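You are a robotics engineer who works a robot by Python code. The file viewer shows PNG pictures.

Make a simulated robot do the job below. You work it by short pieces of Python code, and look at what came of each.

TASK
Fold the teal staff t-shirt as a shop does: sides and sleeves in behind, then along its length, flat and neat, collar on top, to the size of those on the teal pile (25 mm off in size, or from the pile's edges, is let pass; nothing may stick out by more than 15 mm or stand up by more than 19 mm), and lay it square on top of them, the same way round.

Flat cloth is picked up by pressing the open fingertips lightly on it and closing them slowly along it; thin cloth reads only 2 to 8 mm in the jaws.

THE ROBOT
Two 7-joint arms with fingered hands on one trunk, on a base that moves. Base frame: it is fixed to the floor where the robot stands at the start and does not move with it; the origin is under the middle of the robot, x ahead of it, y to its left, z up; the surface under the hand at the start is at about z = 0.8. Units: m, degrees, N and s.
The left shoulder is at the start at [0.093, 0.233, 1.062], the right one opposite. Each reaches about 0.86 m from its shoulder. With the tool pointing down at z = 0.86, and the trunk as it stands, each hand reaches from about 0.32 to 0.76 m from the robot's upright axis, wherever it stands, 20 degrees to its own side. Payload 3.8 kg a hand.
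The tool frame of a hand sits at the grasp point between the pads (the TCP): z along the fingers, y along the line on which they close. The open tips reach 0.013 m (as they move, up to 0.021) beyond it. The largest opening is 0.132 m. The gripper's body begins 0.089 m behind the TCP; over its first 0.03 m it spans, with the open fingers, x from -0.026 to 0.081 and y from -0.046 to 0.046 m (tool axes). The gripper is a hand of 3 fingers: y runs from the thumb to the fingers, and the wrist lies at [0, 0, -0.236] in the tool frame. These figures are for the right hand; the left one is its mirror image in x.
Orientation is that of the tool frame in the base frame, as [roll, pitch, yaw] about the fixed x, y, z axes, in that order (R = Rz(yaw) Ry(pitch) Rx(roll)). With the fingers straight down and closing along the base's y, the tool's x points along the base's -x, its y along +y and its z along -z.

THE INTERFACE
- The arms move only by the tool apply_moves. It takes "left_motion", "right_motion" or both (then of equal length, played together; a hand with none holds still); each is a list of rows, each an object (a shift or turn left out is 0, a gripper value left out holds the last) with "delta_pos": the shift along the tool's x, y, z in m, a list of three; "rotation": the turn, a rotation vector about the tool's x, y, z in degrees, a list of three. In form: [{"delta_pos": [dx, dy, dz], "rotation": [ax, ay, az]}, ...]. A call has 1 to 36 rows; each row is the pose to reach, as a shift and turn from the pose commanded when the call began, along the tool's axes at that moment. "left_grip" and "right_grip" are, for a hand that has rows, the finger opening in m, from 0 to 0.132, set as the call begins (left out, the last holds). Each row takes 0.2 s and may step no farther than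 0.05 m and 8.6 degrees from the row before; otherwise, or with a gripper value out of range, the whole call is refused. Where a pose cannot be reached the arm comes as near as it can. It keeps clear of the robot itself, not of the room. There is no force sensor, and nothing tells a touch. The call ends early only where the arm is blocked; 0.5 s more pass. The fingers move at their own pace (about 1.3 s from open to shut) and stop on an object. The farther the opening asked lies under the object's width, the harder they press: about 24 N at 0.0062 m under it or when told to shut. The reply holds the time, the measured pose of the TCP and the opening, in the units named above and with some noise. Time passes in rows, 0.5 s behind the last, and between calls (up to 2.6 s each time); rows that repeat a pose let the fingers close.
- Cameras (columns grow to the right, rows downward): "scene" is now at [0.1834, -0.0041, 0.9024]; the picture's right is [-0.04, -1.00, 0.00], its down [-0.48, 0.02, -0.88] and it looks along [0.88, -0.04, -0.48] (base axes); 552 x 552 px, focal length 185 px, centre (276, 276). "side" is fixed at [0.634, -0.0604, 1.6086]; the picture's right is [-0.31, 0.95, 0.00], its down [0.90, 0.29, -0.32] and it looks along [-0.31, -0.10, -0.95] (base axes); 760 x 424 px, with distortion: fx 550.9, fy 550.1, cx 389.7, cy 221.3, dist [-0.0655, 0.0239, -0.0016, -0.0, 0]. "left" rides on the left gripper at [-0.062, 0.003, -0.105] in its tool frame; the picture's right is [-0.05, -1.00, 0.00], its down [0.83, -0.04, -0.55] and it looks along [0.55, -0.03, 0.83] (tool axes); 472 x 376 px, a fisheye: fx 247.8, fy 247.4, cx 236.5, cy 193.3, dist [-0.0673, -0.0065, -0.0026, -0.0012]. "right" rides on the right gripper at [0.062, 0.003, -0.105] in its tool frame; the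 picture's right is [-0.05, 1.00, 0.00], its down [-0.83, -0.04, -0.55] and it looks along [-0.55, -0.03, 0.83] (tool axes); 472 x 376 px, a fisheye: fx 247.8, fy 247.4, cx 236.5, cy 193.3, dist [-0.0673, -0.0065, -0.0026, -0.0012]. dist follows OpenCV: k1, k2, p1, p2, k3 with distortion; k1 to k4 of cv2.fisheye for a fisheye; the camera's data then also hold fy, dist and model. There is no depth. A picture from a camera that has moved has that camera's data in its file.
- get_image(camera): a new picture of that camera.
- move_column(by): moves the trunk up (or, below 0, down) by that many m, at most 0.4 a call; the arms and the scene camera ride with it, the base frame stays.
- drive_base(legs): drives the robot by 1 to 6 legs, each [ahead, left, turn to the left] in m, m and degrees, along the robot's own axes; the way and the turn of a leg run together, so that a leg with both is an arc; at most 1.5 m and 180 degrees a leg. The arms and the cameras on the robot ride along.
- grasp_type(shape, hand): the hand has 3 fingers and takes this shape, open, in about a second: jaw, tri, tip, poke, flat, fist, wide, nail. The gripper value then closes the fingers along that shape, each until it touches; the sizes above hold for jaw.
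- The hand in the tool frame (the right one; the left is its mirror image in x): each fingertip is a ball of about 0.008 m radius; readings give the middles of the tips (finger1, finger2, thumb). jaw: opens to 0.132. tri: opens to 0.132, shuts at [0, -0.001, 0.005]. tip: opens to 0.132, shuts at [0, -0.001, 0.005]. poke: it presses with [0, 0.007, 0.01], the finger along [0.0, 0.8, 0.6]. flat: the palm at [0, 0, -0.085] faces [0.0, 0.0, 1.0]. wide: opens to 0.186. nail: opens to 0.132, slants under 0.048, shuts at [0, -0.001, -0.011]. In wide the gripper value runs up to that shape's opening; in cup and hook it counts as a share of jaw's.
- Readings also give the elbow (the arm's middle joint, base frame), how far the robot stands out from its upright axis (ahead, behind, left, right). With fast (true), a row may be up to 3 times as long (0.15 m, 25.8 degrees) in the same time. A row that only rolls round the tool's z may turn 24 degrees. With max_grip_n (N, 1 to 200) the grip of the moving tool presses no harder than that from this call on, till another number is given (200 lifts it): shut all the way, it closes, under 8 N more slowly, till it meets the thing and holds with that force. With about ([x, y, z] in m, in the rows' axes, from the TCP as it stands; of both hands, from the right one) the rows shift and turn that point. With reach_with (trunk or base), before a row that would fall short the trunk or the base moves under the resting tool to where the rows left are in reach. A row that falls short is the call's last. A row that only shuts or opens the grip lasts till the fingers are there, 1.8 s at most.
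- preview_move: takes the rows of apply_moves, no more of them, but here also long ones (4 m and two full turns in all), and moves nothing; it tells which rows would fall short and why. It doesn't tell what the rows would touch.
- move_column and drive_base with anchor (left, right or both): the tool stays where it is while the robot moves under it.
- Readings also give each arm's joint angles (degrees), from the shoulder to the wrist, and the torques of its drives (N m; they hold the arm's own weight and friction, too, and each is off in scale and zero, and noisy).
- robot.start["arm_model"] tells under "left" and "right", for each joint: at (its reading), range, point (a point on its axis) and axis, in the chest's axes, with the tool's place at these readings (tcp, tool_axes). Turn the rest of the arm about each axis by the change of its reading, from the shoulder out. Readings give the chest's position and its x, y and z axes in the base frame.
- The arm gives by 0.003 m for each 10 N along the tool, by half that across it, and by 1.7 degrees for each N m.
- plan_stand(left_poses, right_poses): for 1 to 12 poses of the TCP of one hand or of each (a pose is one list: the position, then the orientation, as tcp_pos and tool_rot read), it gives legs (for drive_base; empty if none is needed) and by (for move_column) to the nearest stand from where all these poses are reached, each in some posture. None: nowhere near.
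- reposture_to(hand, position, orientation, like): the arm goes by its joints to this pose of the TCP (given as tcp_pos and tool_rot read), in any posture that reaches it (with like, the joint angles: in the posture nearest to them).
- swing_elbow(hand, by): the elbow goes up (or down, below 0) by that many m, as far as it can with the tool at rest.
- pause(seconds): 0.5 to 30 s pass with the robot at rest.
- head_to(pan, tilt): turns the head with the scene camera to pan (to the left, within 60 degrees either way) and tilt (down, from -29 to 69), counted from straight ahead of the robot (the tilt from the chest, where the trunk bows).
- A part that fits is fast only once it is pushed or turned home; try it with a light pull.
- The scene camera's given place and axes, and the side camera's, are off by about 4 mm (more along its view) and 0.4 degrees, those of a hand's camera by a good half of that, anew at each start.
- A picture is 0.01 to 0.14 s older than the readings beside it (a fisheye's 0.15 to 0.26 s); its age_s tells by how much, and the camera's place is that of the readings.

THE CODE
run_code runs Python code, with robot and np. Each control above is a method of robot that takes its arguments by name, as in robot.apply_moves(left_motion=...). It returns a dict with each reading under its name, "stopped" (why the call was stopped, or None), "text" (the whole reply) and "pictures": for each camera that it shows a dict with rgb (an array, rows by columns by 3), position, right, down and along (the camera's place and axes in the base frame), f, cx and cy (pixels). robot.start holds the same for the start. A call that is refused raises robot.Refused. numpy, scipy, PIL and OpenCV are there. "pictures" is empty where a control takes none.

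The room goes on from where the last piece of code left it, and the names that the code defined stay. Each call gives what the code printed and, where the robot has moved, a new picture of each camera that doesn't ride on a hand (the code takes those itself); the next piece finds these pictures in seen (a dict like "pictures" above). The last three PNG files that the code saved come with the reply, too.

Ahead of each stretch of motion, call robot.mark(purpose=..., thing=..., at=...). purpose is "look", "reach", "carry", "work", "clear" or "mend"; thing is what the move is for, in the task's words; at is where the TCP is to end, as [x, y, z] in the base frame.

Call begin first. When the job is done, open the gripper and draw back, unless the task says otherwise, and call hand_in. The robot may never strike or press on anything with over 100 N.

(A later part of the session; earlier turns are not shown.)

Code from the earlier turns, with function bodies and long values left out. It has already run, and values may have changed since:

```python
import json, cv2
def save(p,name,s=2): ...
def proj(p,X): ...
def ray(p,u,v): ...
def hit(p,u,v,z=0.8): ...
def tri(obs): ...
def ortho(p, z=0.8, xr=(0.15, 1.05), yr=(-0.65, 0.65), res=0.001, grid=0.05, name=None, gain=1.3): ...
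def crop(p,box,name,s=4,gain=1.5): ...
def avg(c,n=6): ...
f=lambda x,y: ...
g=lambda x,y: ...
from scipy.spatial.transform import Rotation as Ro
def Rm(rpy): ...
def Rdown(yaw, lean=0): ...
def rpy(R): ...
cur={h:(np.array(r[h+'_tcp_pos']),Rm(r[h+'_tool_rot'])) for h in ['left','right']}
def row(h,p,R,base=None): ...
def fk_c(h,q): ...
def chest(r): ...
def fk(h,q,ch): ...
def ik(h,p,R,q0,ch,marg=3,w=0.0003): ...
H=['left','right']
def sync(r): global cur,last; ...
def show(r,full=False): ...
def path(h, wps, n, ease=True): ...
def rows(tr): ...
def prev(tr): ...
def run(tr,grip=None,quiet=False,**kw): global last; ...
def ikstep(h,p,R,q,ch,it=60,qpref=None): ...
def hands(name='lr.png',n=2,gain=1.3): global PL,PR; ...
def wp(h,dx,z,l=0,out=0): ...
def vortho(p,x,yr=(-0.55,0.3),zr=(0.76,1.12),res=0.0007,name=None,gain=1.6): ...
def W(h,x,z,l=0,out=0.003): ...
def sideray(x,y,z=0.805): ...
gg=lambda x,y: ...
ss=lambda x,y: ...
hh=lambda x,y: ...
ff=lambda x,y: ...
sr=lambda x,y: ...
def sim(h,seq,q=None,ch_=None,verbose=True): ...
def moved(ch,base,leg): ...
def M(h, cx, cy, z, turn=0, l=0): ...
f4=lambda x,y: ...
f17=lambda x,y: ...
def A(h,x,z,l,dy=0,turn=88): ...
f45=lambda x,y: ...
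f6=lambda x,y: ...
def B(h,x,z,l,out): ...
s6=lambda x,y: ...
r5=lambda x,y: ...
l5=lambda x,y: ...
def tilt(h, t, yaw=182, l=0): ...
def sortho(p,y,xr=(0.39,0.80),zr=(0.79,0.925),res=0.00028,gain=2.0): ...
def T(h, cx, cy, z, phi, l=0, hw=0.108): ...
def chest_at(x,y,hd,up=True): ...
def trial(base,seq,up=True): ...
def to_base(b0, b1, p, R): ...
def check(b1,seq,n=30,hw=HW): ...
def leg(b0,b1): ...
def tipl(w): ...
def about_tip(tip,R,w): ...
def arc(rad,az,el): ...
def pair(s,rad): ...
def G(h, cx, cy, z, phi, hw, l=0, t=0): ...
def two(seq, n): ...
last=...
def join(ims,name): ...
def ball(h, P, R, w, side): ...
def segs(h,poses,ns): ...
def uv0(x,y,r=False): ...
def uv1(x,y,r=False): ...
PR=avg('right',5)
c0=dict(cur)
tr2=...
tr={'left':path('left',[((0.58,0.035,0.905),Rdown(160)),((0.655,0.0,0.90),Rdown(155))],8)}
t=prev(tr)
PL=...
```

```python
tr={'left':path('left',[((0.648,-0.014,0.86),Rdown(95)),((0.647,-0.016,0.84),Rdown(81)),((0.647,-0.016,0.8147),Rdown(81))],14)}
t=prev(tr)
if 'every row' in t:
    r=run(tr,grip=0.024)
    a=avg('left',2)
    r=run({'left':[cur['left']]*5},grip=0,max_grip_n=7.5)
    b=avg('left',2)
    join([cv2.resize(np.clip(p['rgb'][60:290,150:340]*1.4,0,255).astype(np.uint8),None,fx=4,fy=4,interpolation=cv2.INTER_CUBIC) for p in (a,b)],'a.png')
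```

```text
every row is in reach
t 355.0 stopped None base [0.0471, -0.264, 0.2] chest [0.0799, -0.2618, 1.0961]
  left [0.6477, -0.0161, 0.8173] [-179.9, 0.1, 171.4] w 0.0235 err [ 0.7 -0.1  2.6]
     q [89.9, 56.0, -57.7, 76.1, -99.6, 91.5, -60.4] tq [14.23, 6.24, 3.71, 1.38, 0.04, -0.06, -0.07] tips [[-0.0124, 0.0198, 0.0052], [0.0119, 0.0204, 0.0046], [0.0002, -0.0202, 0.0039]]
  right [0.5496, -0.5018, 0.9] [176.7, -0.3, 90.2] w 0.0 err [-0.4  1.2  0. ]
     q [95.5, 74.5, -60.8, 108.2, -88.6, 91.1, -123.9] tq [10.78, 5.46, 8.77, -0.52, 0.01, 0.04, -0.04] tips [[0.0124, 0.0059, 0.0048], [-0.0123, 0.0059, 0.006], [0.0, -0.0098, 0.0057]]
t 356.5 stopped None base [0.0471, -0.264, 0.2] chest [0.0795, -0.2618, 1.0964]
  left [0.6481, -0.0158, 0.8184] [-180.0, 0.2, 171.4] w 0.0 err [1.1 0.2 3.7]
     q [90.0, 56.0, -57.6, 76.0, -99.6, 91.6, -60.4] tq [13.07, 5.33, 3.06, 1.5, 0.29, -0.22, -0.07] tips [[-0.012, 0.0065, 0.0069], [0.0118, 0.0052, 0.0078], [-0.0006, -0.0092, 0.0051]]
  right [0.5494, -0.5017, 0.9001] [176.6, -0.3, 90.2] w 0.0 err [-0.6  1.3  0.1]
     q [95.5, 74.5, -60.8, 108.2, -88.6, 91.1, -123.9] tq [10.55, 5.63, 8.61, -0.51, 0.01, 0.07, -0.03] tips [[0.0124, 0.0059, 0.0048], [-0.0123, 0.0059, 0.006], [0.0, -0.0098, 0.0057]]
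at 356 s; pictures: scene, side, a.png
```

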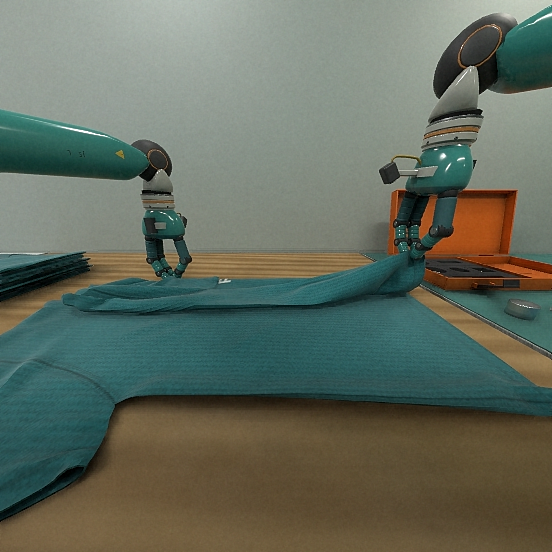

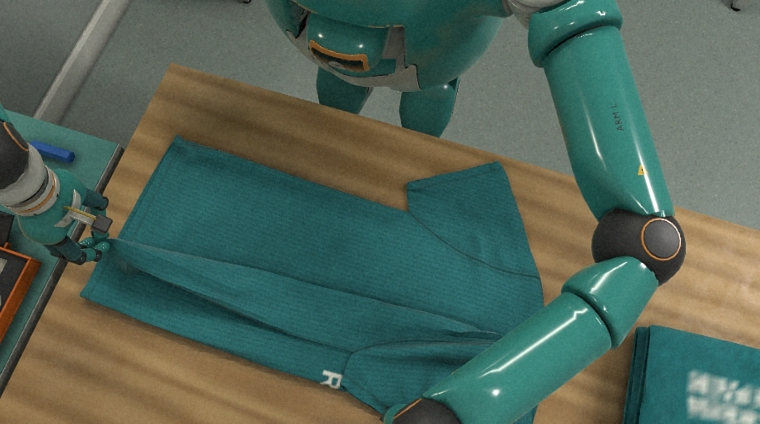

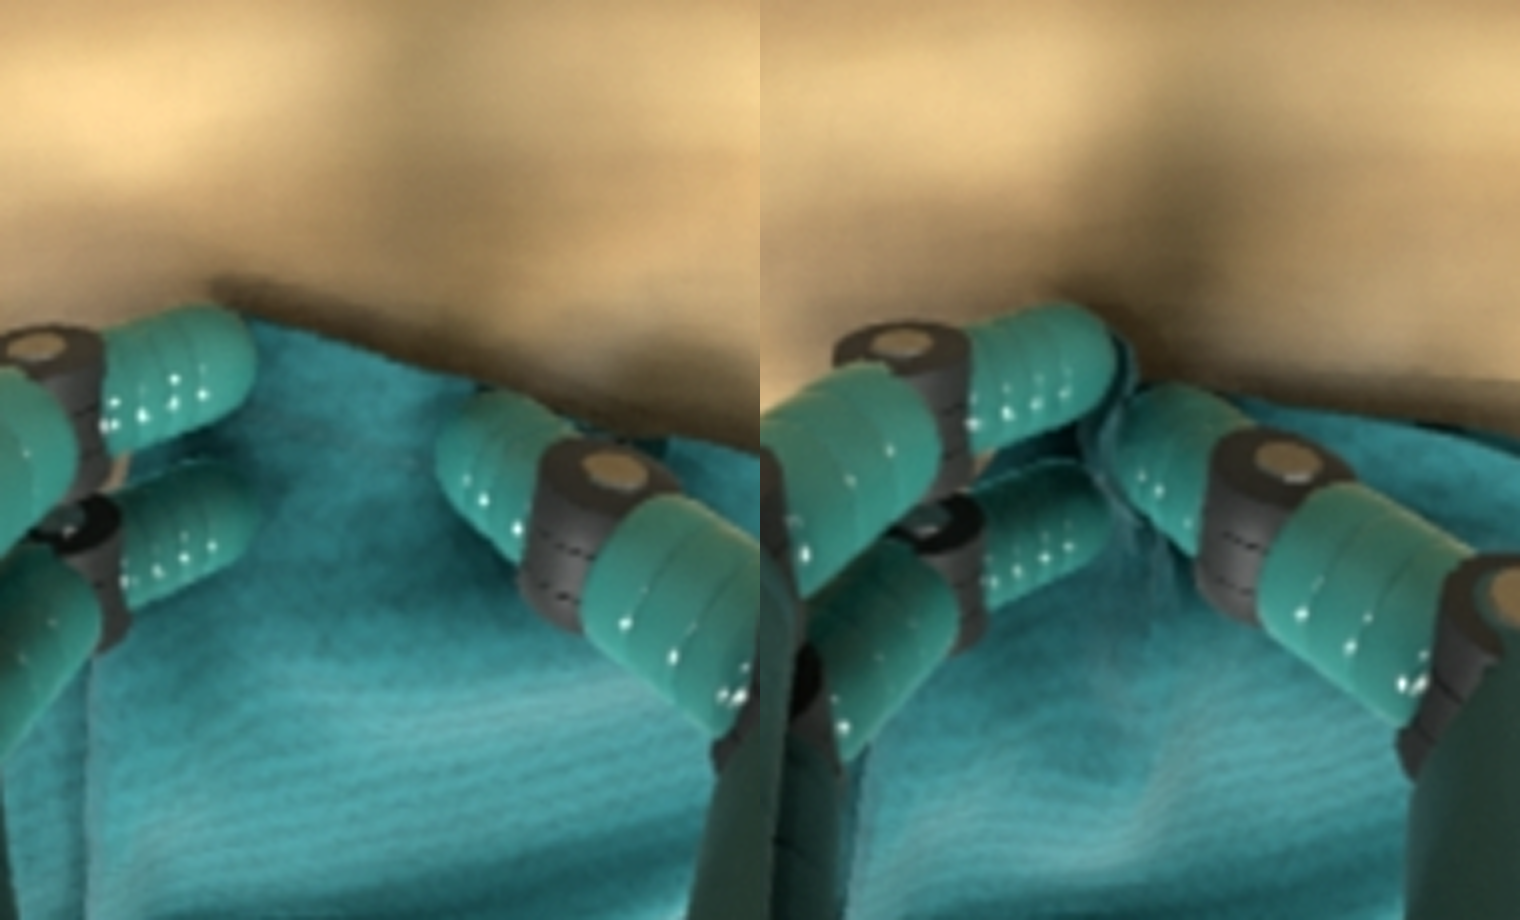

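```python
robot.mark(purpose='work',thing='teal staff t-shirt (draw the far side out flat)',at=[0.83,-0.04,1.0])
def Rt(yaw,t,l=0):
    # fingers down, then tipped toward +x by t
    return Ro.from_rotvec([0,-t,0],degrees=True).as_matrix()@Rdown(yaw,l)
tr={'left':path('left',[((0.65,-0.016,0.90),Rt(82,3)),((0.69,-0.025,1.0),Rt(85,15)),((0.76,-0.035,1.025),Rt(85,28)),((0.83,-0.04,1.0),Rt(85,38))],18),
    'right':path('right',[((0.60,-0.512,0.945),Rdown(0,8)),((0.68,-0.522,0.95),Rdown(0,15)),((0.745,-0.528,0.91),Rdown(0,22)),((0.785,-0.53,0.875),Rdown(0,28))],18)}
t=prev(tr)
if 'every row' in t:
    r=run(tr,grip=0,max_grip_n=9)
    hands(n=3)
    ps=avg('side',3); ortho(ps,0.806,(0.15,0.8),(-0.62,0.2),0.0007,name='o.png')
```

```text
every row is in reach
t 360.6 stopped None base [0.0471, -0.264, 0.2] chest [0.08, -0.262, 1.096]
  left [0.8311, -0.0398, 1.0005] [176.3, 38.1, 174.1] w 0.0 err [1.1 0.2 0.5]
     q [106.0, 50.1, -55.7, 60.8, -118.2, 72.3, -60.8] tq [18.32, 6.99, 4.21, 1.37, -0.39, -0.45, -0.04] tips [[-0.0123, 0.0063, 0.0056], [0.0118, 0.0047, 0.0065], [0.0001, -0.0093, 0.0048]]
  right [0.7854, -0.5281, 0.8746] [151.8, -0.3, 90.2] w 0.0 err [ 0.4  1.9 -0.4]
     q [96.5, 56.7, -62.9, 67.6, -110.3, 67.4, -145.3] tq [14.7, 7.21, 8.39, 0.02, -0.32, -0.35, 0.01] tips [[0.0124, 0.0059, 0.0048], [-0.0123, 0.0059, 0.006], [0.0, -0.0079, 0.0051]]
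at 361 s; pictures: scene, side, lr.png, o.png
```

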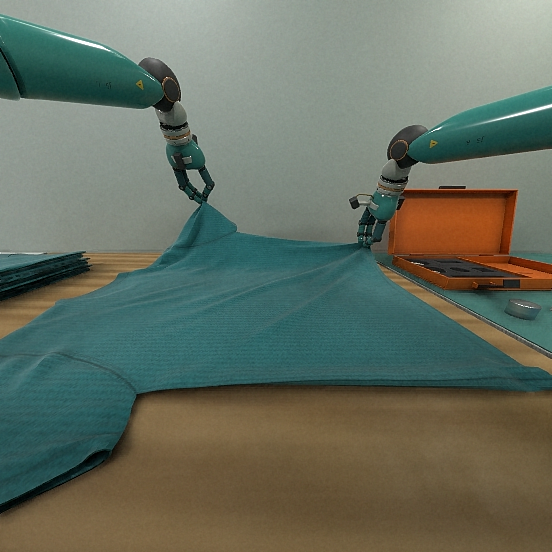

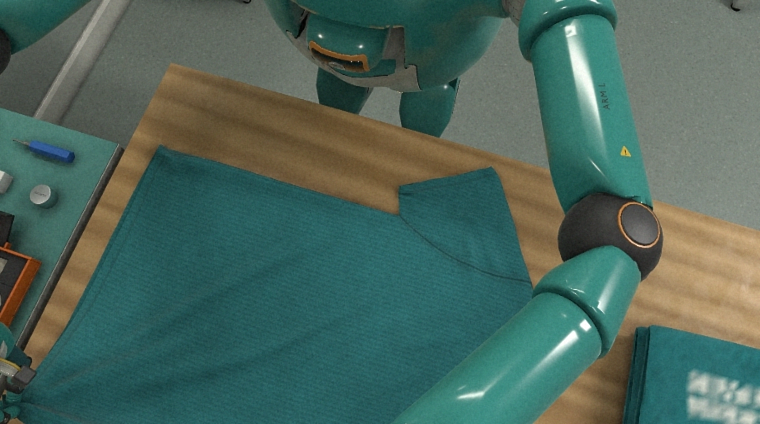

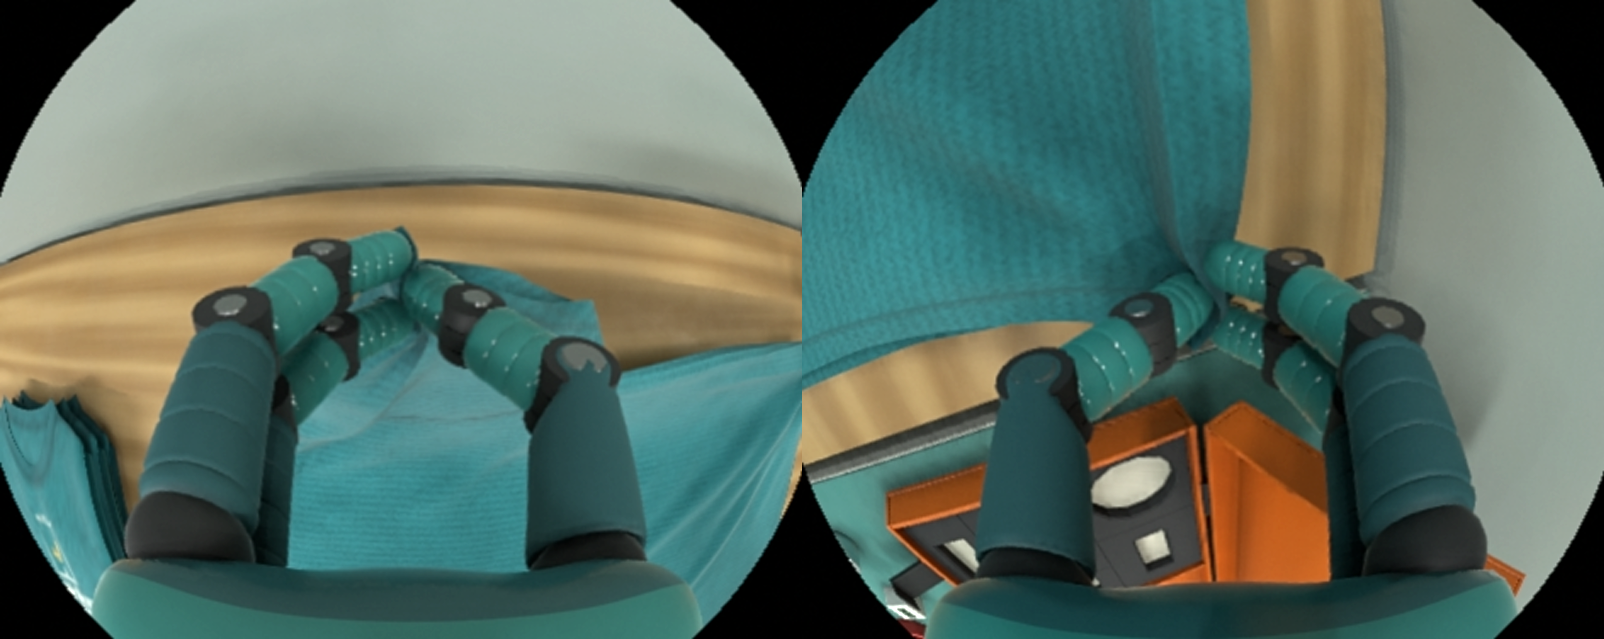

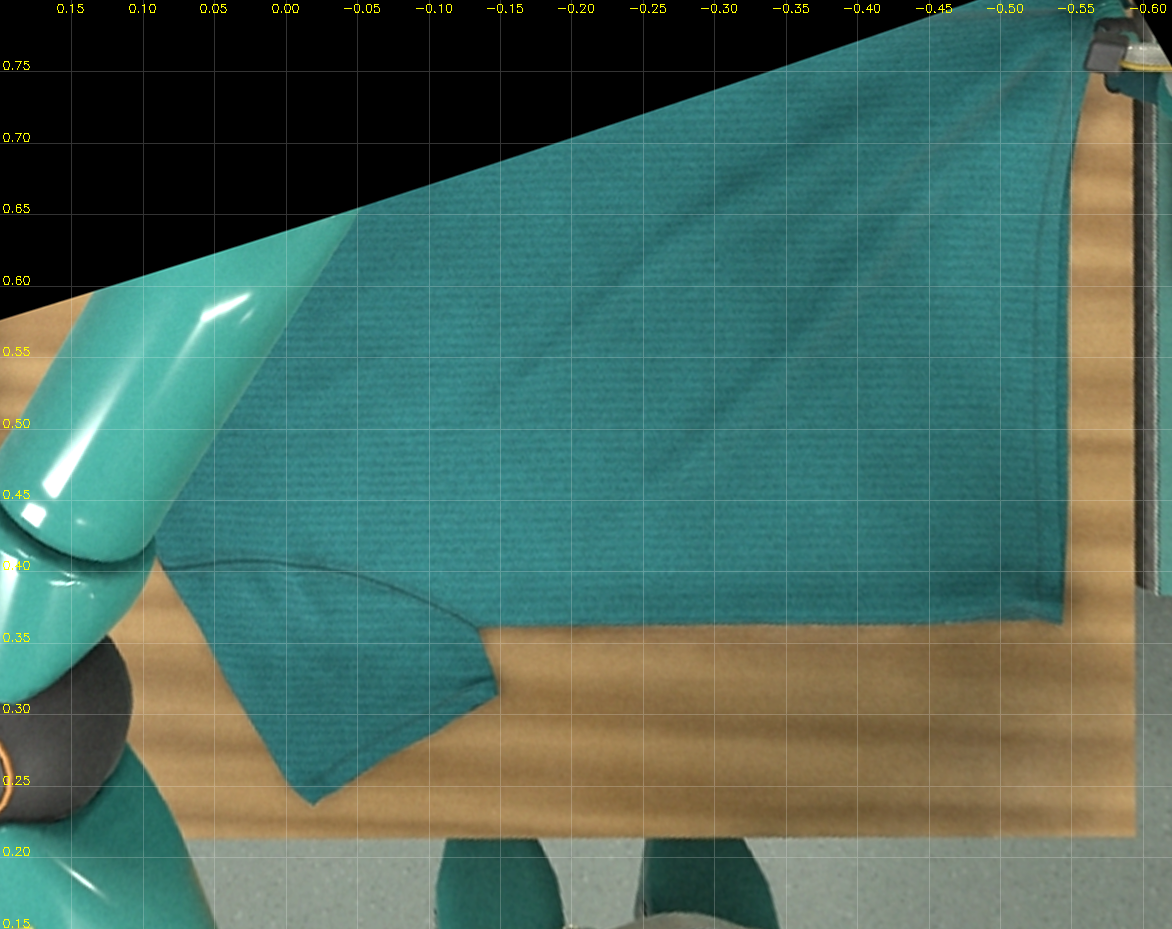

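```python
robot.mark(purpose='work',thing='teal staff t-shirt (fold the far side and sleeve in)',at=[0.53,-0.037,0.84])
tr={'left':path('left',[((0.78,-0.04,1.015),Rt(88,40)),((0.72,-0.04,1.015),Rt(90,42)),((0.62,-0.038,0.935),Rt(92,44)),((0.55,-0.037,0.86),Rt(92,45))],18),
    'right':path('right',[((0.765,-0.527,0.885),Rdown(0,27)),((0.735,-0.523,0.892),Rdown(0,26)),((0.70,-0.52,0.87),Rdown(0,25)),((0.675,-0.519,0.845),Rdown(0,25))],18)}
t=prev(tr)
if 'every row' in t:
    r=run(tr)
    hands(n=3)
    ps=avg('side',3); ortho(ps,0.812,(0.15,0.8),(-0.62,0.2),0.0007,name='o.png')
```

```text
every row is in reach
t 365.1 stopped None base [0.0471, -0.264, 0.2] chest [0.0799, -0.2618, 1.096]
  left [0.5508, -0.0375, 0.86] [-177.5, 45.3, -176.5] w 0.0 err [ 0.8 -0.5  0. ]
     q [70.0, 77.5, -55.5, 139.6, -148.8, 79.2, -3.3] tq [9.26, 7.24, 4.44, 1.84, -0.57, 0.17, -0.04] tips [[-0.0123, 0.0063, 0.0056], [0.0118, 0.0047, 0.0065], [0.0001, -0.0093, 0.0048]]
  right [0.6751, -0.5173, 0.8448] [154.8, -0.1, 90.2] w 0.0 err [ 0.1  1.7 -0.2]
     q [88.6, 69.2, -63.1, 98.2, -113.5, 70.7, -127.1] tq [11.67, 7.19, 9.38, 0.13, -0.19, -0.17, -0.05] tips [[0.0124, 0.0059, 0.0048], [-0.0123, 0.0059, 0.006], [0.0, -0.0079, 0.0051]]
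at 365 s; pictures: scene, side, lr.png, o.png
```

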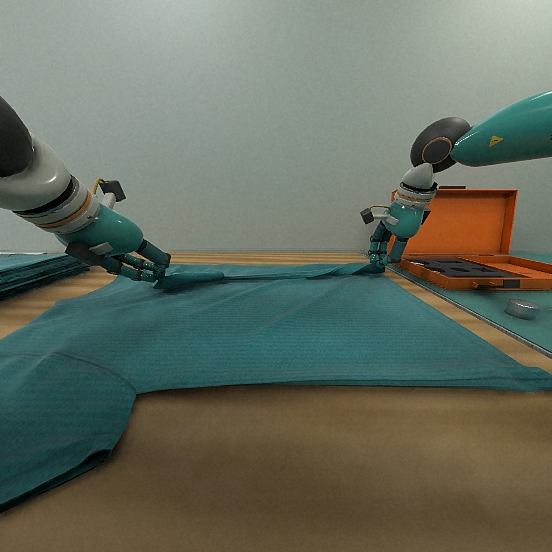

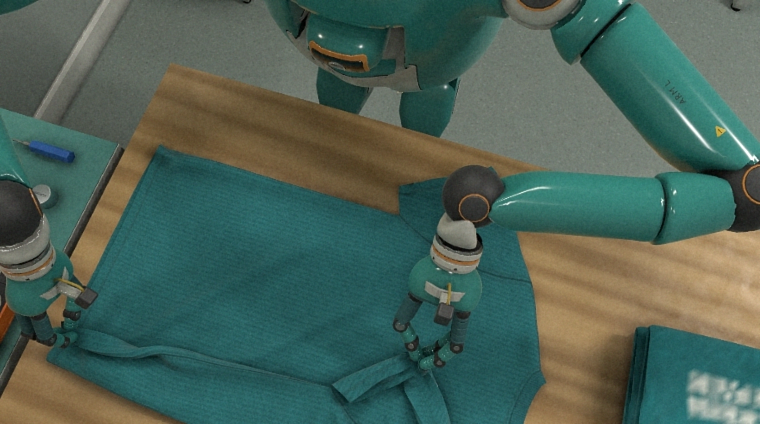

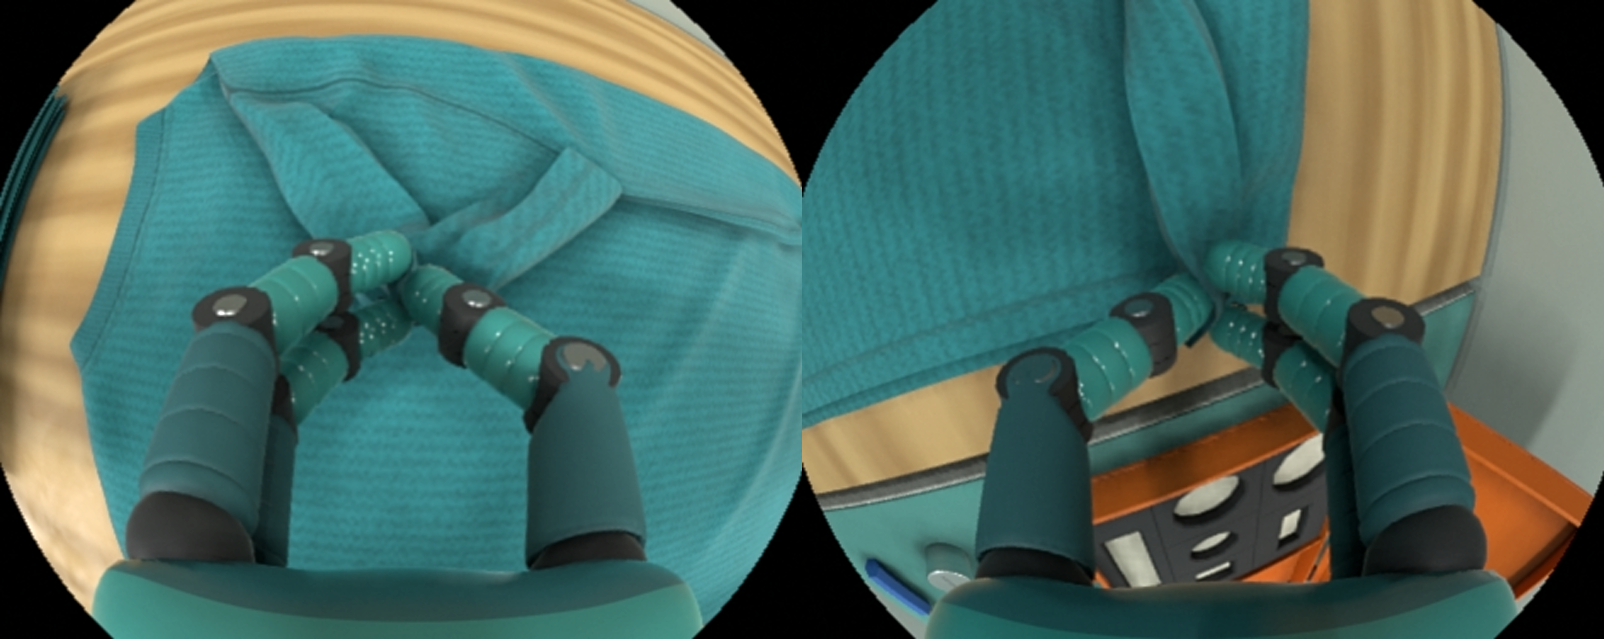

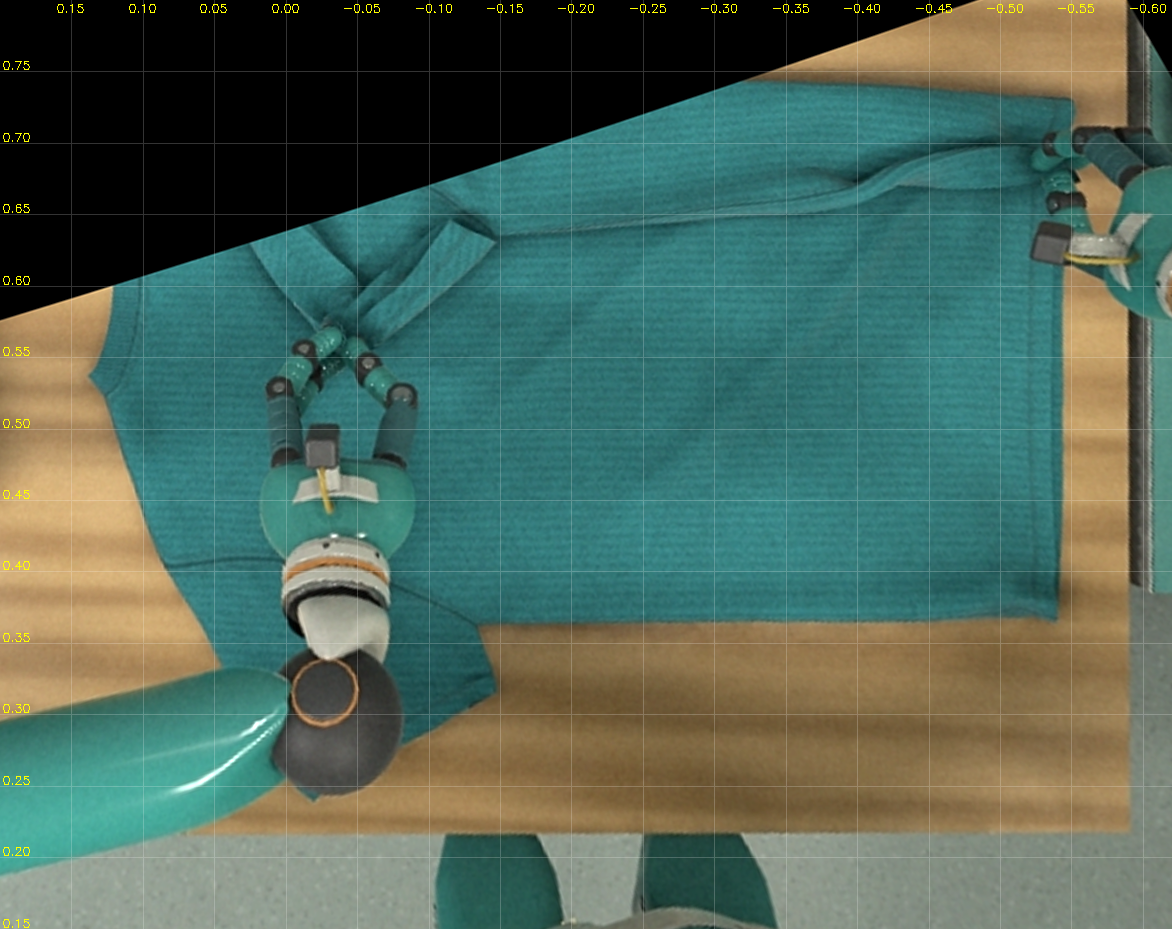

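```python
PL=avg('left',6)
ortho(PL,0.812,(0.5,0.8),(-0.4,0.18),0.0005,0.02,gain=1.4,name='o2.png')
```

```text
at 365 s; pictures: o2.png
```

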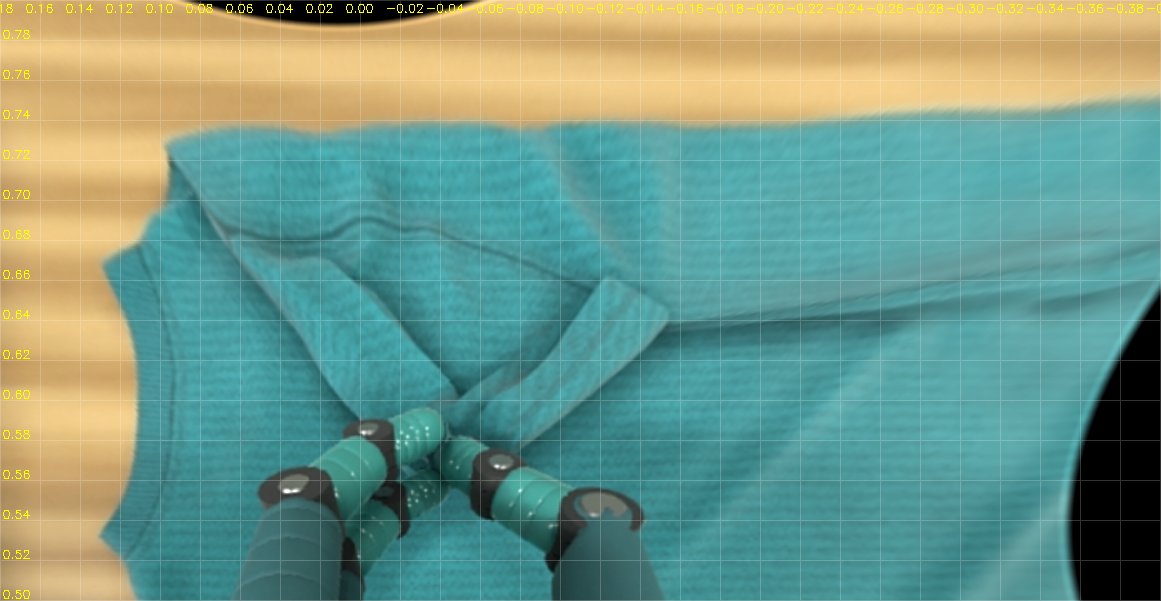

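```python
S=avg('side',6); hands('lr.png',3)
ortho(S,0.805,(0.15,0.98),(-0.68,0.62),0.001,0.05,'o.png',1.4)
Sc=avg('scene',4); crop(Sc,(0,0,552,552),'sc.png',1.6,1.2)
show(last)
```

```text
t 365.1 stopped None base [0.0471, -0.264, 0.2] chest [0.0799, -0.2618, 1.096]
  left [0.5508, -0.0375, 0.86] [-177.5, 45.3, -176.5] w 0.0 err [ 0.8 -0.5  0. ]
     q [70.0, 77.5, -55.5, 139.6, -148.8, 79.2, -3.3] tq [9.26, 7.24, 4.44, 1.84, -0.57, 0.17, -0.04] tips [[-0.0123, 0.0063, 0.0056], [0.0118, 0.0047, 0.0065], [0.0001, -0.0093, 0.0048]]
  right [0.6751, -0.5173, 0.8448] [154.8, -0.1, 90.2] w 0.0 err [ 0.1  1.7 -0.2]
     q [88.6, 69.2, -63.1, 98.2, -113.5, 70.7, -127.1] tq [11.67, 7.19, 9.38, 0.13, -0.19, -0.17, -0.05] tips [[0.0124, 0.0059, 0.0048], [-0.0123, 0.0059, 0.006], [0.0, -0.0079, 0.0051]]
at 365 s; pictures: lr.png, o.png, sc.png
```

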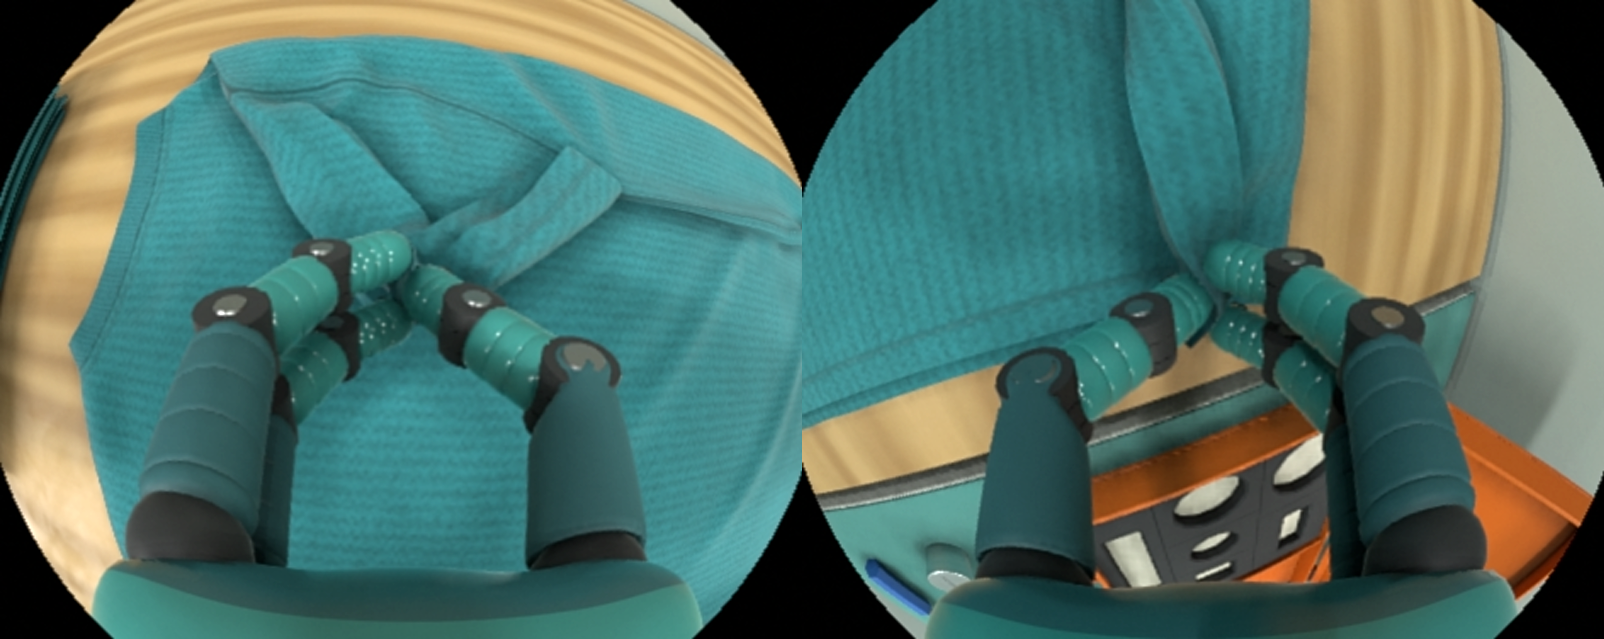

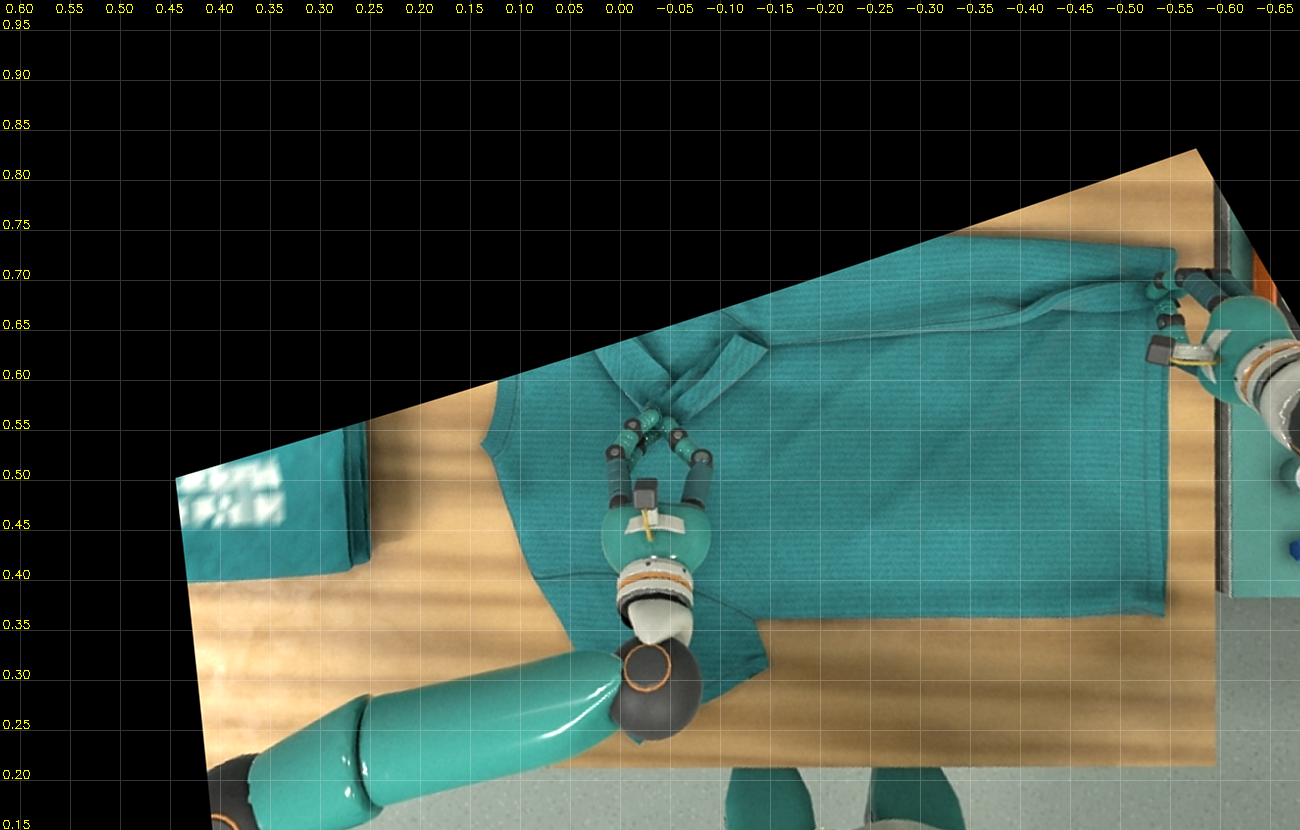

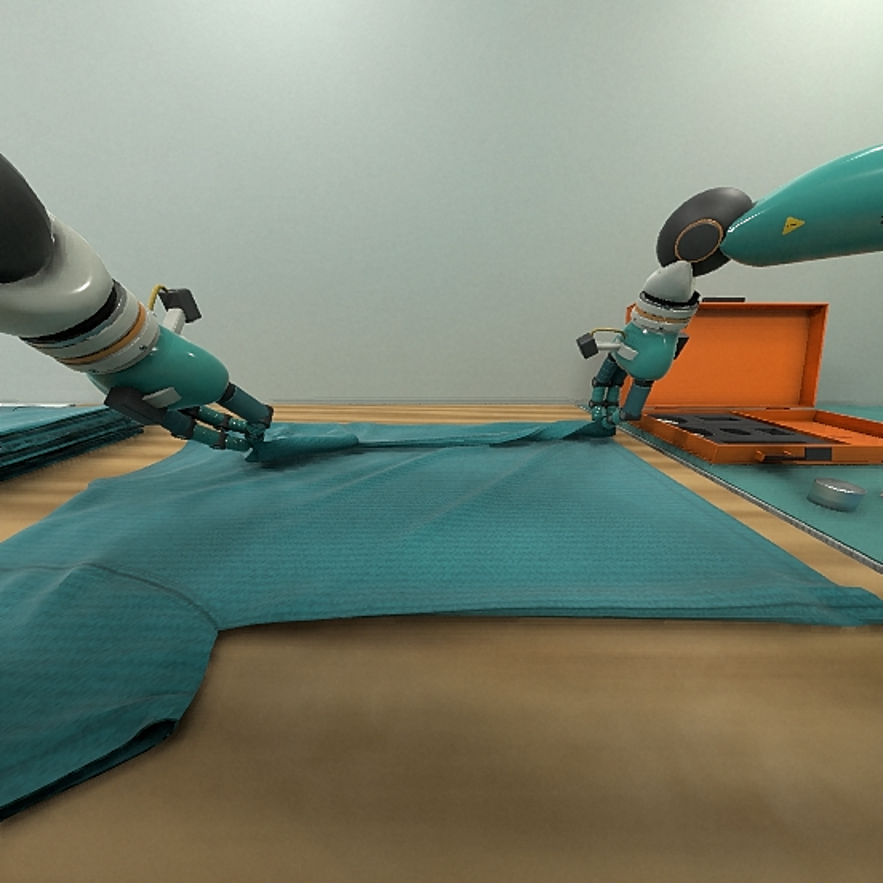

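```python
robot.mark(purpose='work',thing='far side and sleeve of the teal t-shirt',at=[0.533,-0.037,0.835])
tr={'left':path('left',[((0.533,-0.037,0.835),Rt(92,50))],4),'right':path('right',[((0.666,-0.519,0.829),Rdown(0,30))],4)}
t=prev(tr)
if 'every row' in t:
    r=run(tr)
    hands('lr.png',3)
    ortho(PL,0.805,(0.45,0.85),(-0.35,0.2),0.0007,0.05,'ol.png',1.4)
```

```text
every row is in reach
t 366.3 stopped None base [0.0471, -0.264, 0.2] chest [0.0801, -0.2617, 1.097]
  left [0.5337, -0.0375, 0.8347] [-177.6, 50.0, -176.6] w 0.0 err [ 0.7 -0.5 -0.3]
     q [64.3, 76.1, -60.4, 142.5, -163.9, 80.1, 1.8] tq [7.87, 7.82, 4.3, 3.09, -0.75, 0.18, -0.01] tips [[-0.0123, 0.0063, 0.0056], [0.0118, 0.0047, 0.0065], [0.0001, -0.0093, 0.0048]]
  right [0.6664, -0.5171, 0.8291] [149.8, 0.0, 90.3] w 0.0 err [0.4 1.9 0.1]
     q [84.6, 71.0, -63.7, 104.1, -121.7, 66.4, -120.8] tq [11.29, 7.49, 9.06, 0.04, -0.19, -0.18, -0.04] tips [[0.0124, 0.0059, 0.0048], [-0.0123, 0.0059, 0.006], [0.0, -0.0079, 0.0051]]
at 366 s; pictures: scene, side, lr.png, ol.png
```

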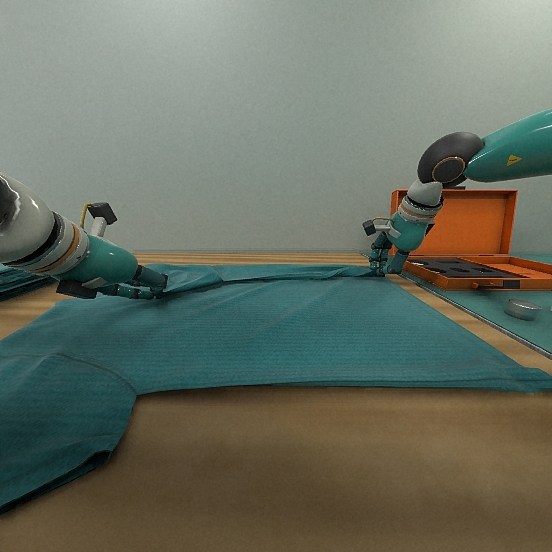

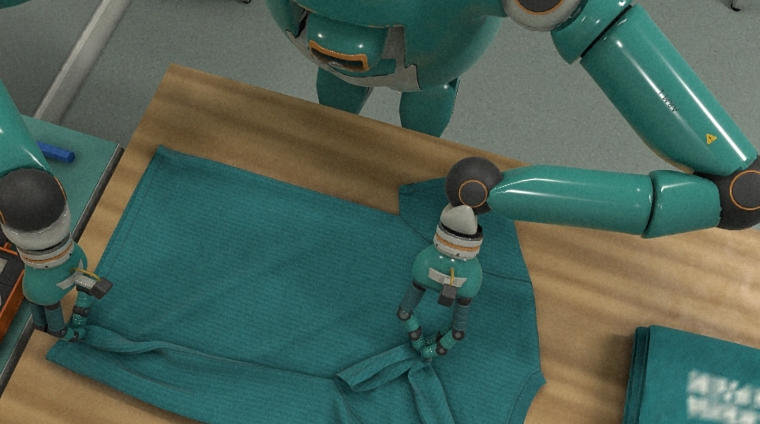

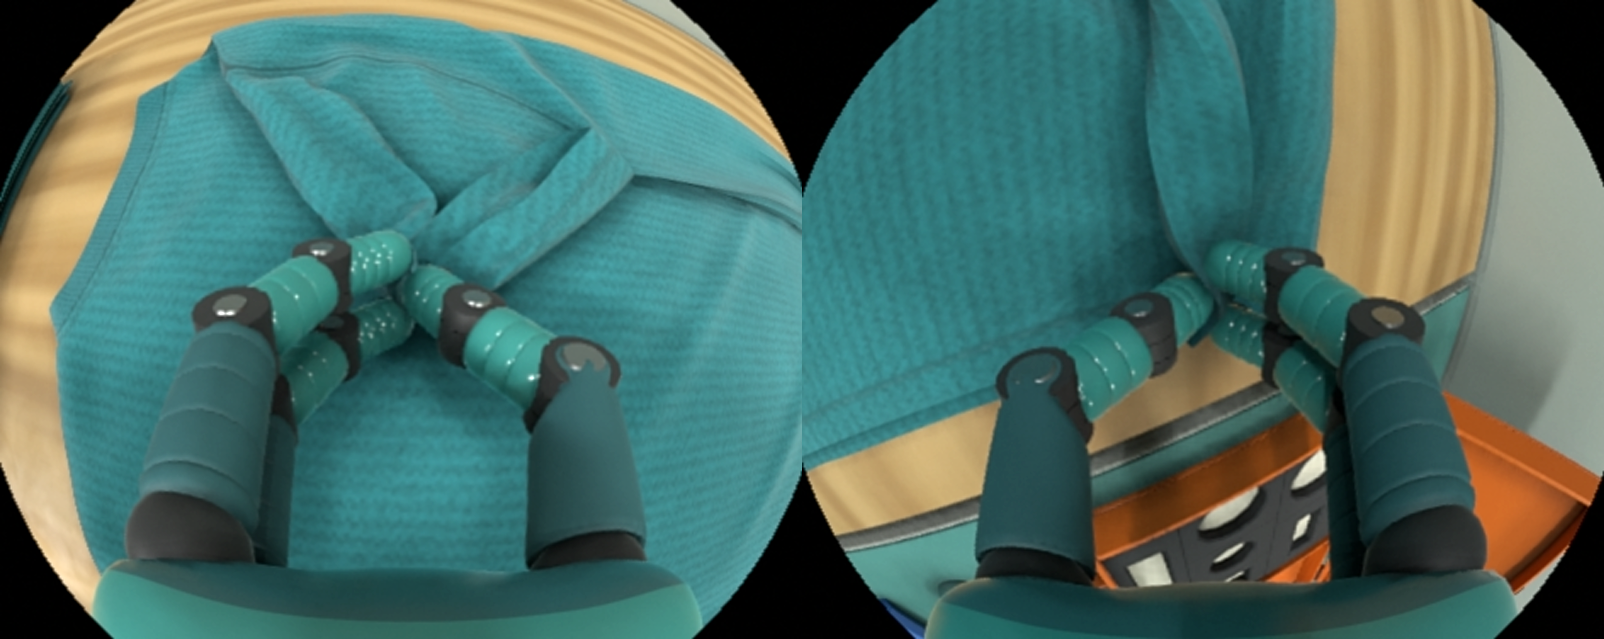

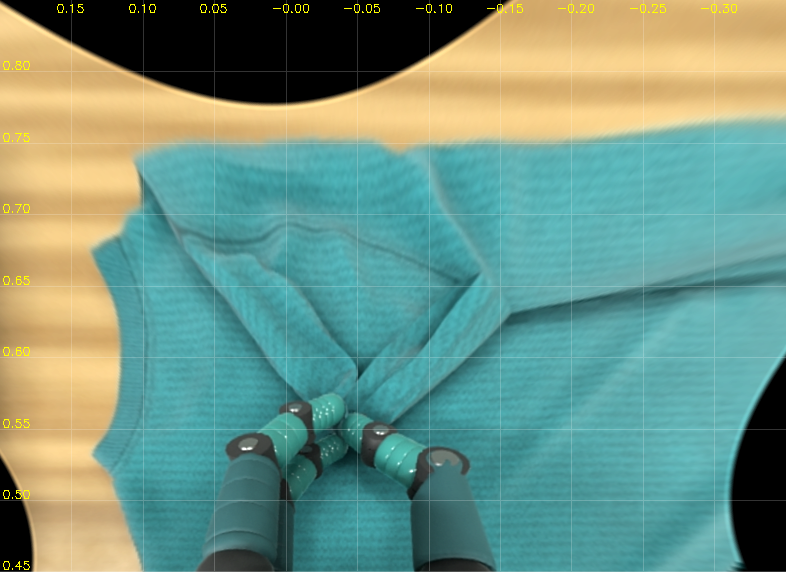

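```python
robot.mark(purpose='clear',thing='far side and sleeve of the teal t-shirt',at=[0.51,-0.037,0.90])
tr={h:[cur[h]]*2 for h in H}
r=run(tr,grip=0.04,quiet=True)
tr={'left':path('left',[((0.515,-0.037,0.85),Rt(92,48)),((0.51,-0.037,0.90),Rt(92,35))],4),'right':path('right',[((0.65,-0.519,0.845),Rdown(0,25)),((0.645,-0.519,0.89),Rdown(0,15))],4)}
r=run(tr)
hands('lr.png',3)
a=ortho(PL,0.81,(0.45,0.85),(-0.3,0.2),0.0007,0.05,None,1.4)
b=ortho(PR,0.81,(0.45,0.85),(-0.62,-0.25),0.0007,0.05,None,1.4)
join([a,b],'ol.png')
```

```text
t 368.9 stopped None base [0.0471, -0.264, 0.2] chest [0.0804, -0.2618, 1.0958]
  left [0.5218, -0.0372, 0.8481] [-177.7, 47.7, -176.8] w 0.04 err [ 11.8  -0.2 -51.9]
     q [36.0, 48.1, -17.9, 143.9, -163.8, 95.1, -35.8] tq [6.98, 7.4, 2.64, 3.96, -0.54, -0.22, -0.09] tips [[-0.0119, 0.0279, 0.005], [0.0122, 0.0282, 0.0052], [0.0002, -0.0289, 0.0053]]
  right [0.649, -0.5181, 0.8553] [157.5, -0.1, 90.2] w 0.0401 err [  4.    0.9 -34.7]
     q [89.1, 71.9, -62.4, 102.7, -110.1, 73.9, -126.0] tq [12.05, 6.41, 9.37, -0.12, -0.12, -0.05, -0.07] tips [[0.0122, 0.0285, 0.0049], [-0.0124, 0.0278, 0.0045], [0.0001, -0.0291, 0.0036]]
time: 368.9
left_tcp_pos: [0.5218, -0.0372, 0.8481]
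left_tool_rot: [-177.7, 47.7, -176.8]
left_grip_width: 0.04
left_shape: jaw
left_fingertips: [[-0.0119, 0.0279, 0.005], [0.0122, 0.0282, 0.0052], [0.0002, -0.0289, 0.0053]]
left_joint angles: [36.0, 48.1, -17.9, 143.9, -163.8, 95.1, -35.8]
left_joint torques: [6.98, 7.4, 2.64, 3.96, -0.54, -0.22, -0.09]
left_elbow: [0.217, 0.1931, 0.8669]
left hand out of reach, approached as far as the arm can: row 2 (row 2: joint 4, 5 at its end (1 is at the shoulder); short by 0.016 m and 3.0 degrees)
right_tcp_pos: [0.649, -0.5181, 0.8553]
right_tool_rot: [157.5, -0.1, 90.2]
right_grip_width: 0.0401
right_shape: jaw
right_fingertips: [[0.0122, 0.0285, 0.0049], [-0.0124, 0.0278, 0.0045], [0.0001, -0.0291, 0.0036]]
right_joint angles: [89.1, 71.9, -62.4, 102.7, -110.1, 73.9, -126.0]
right_joint torques: [12.05, 6.41, 9.37, -0.12, -0.12, -0.05, -0.07]
right_elbow: [0.35, -0.732, 1.0859]
left joints allow a turn about the tool's z of: [140.0, -210.0]
right joints allow a turn about the tool's z of: [330.0, -50.0]
trunk travel left (down, up): [-0.396, 0.086]
robot x, y, heading: [0.0471, -0.264, 0.2]
stands out: [0.65, 0.28, 0.53, 0.54]
chest position: [0.0804, -0.2618, 1.0958]
chest axes: [[0.9103, 0.0017, -0.4139], [-0.0018, 1.0, 0.0], [0.4139, 0.0007, 0.9103]]
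head pan, tilt: [0.0, 20.0]
at 369 s; pictures: scene, side, lr.png, ol.png
```

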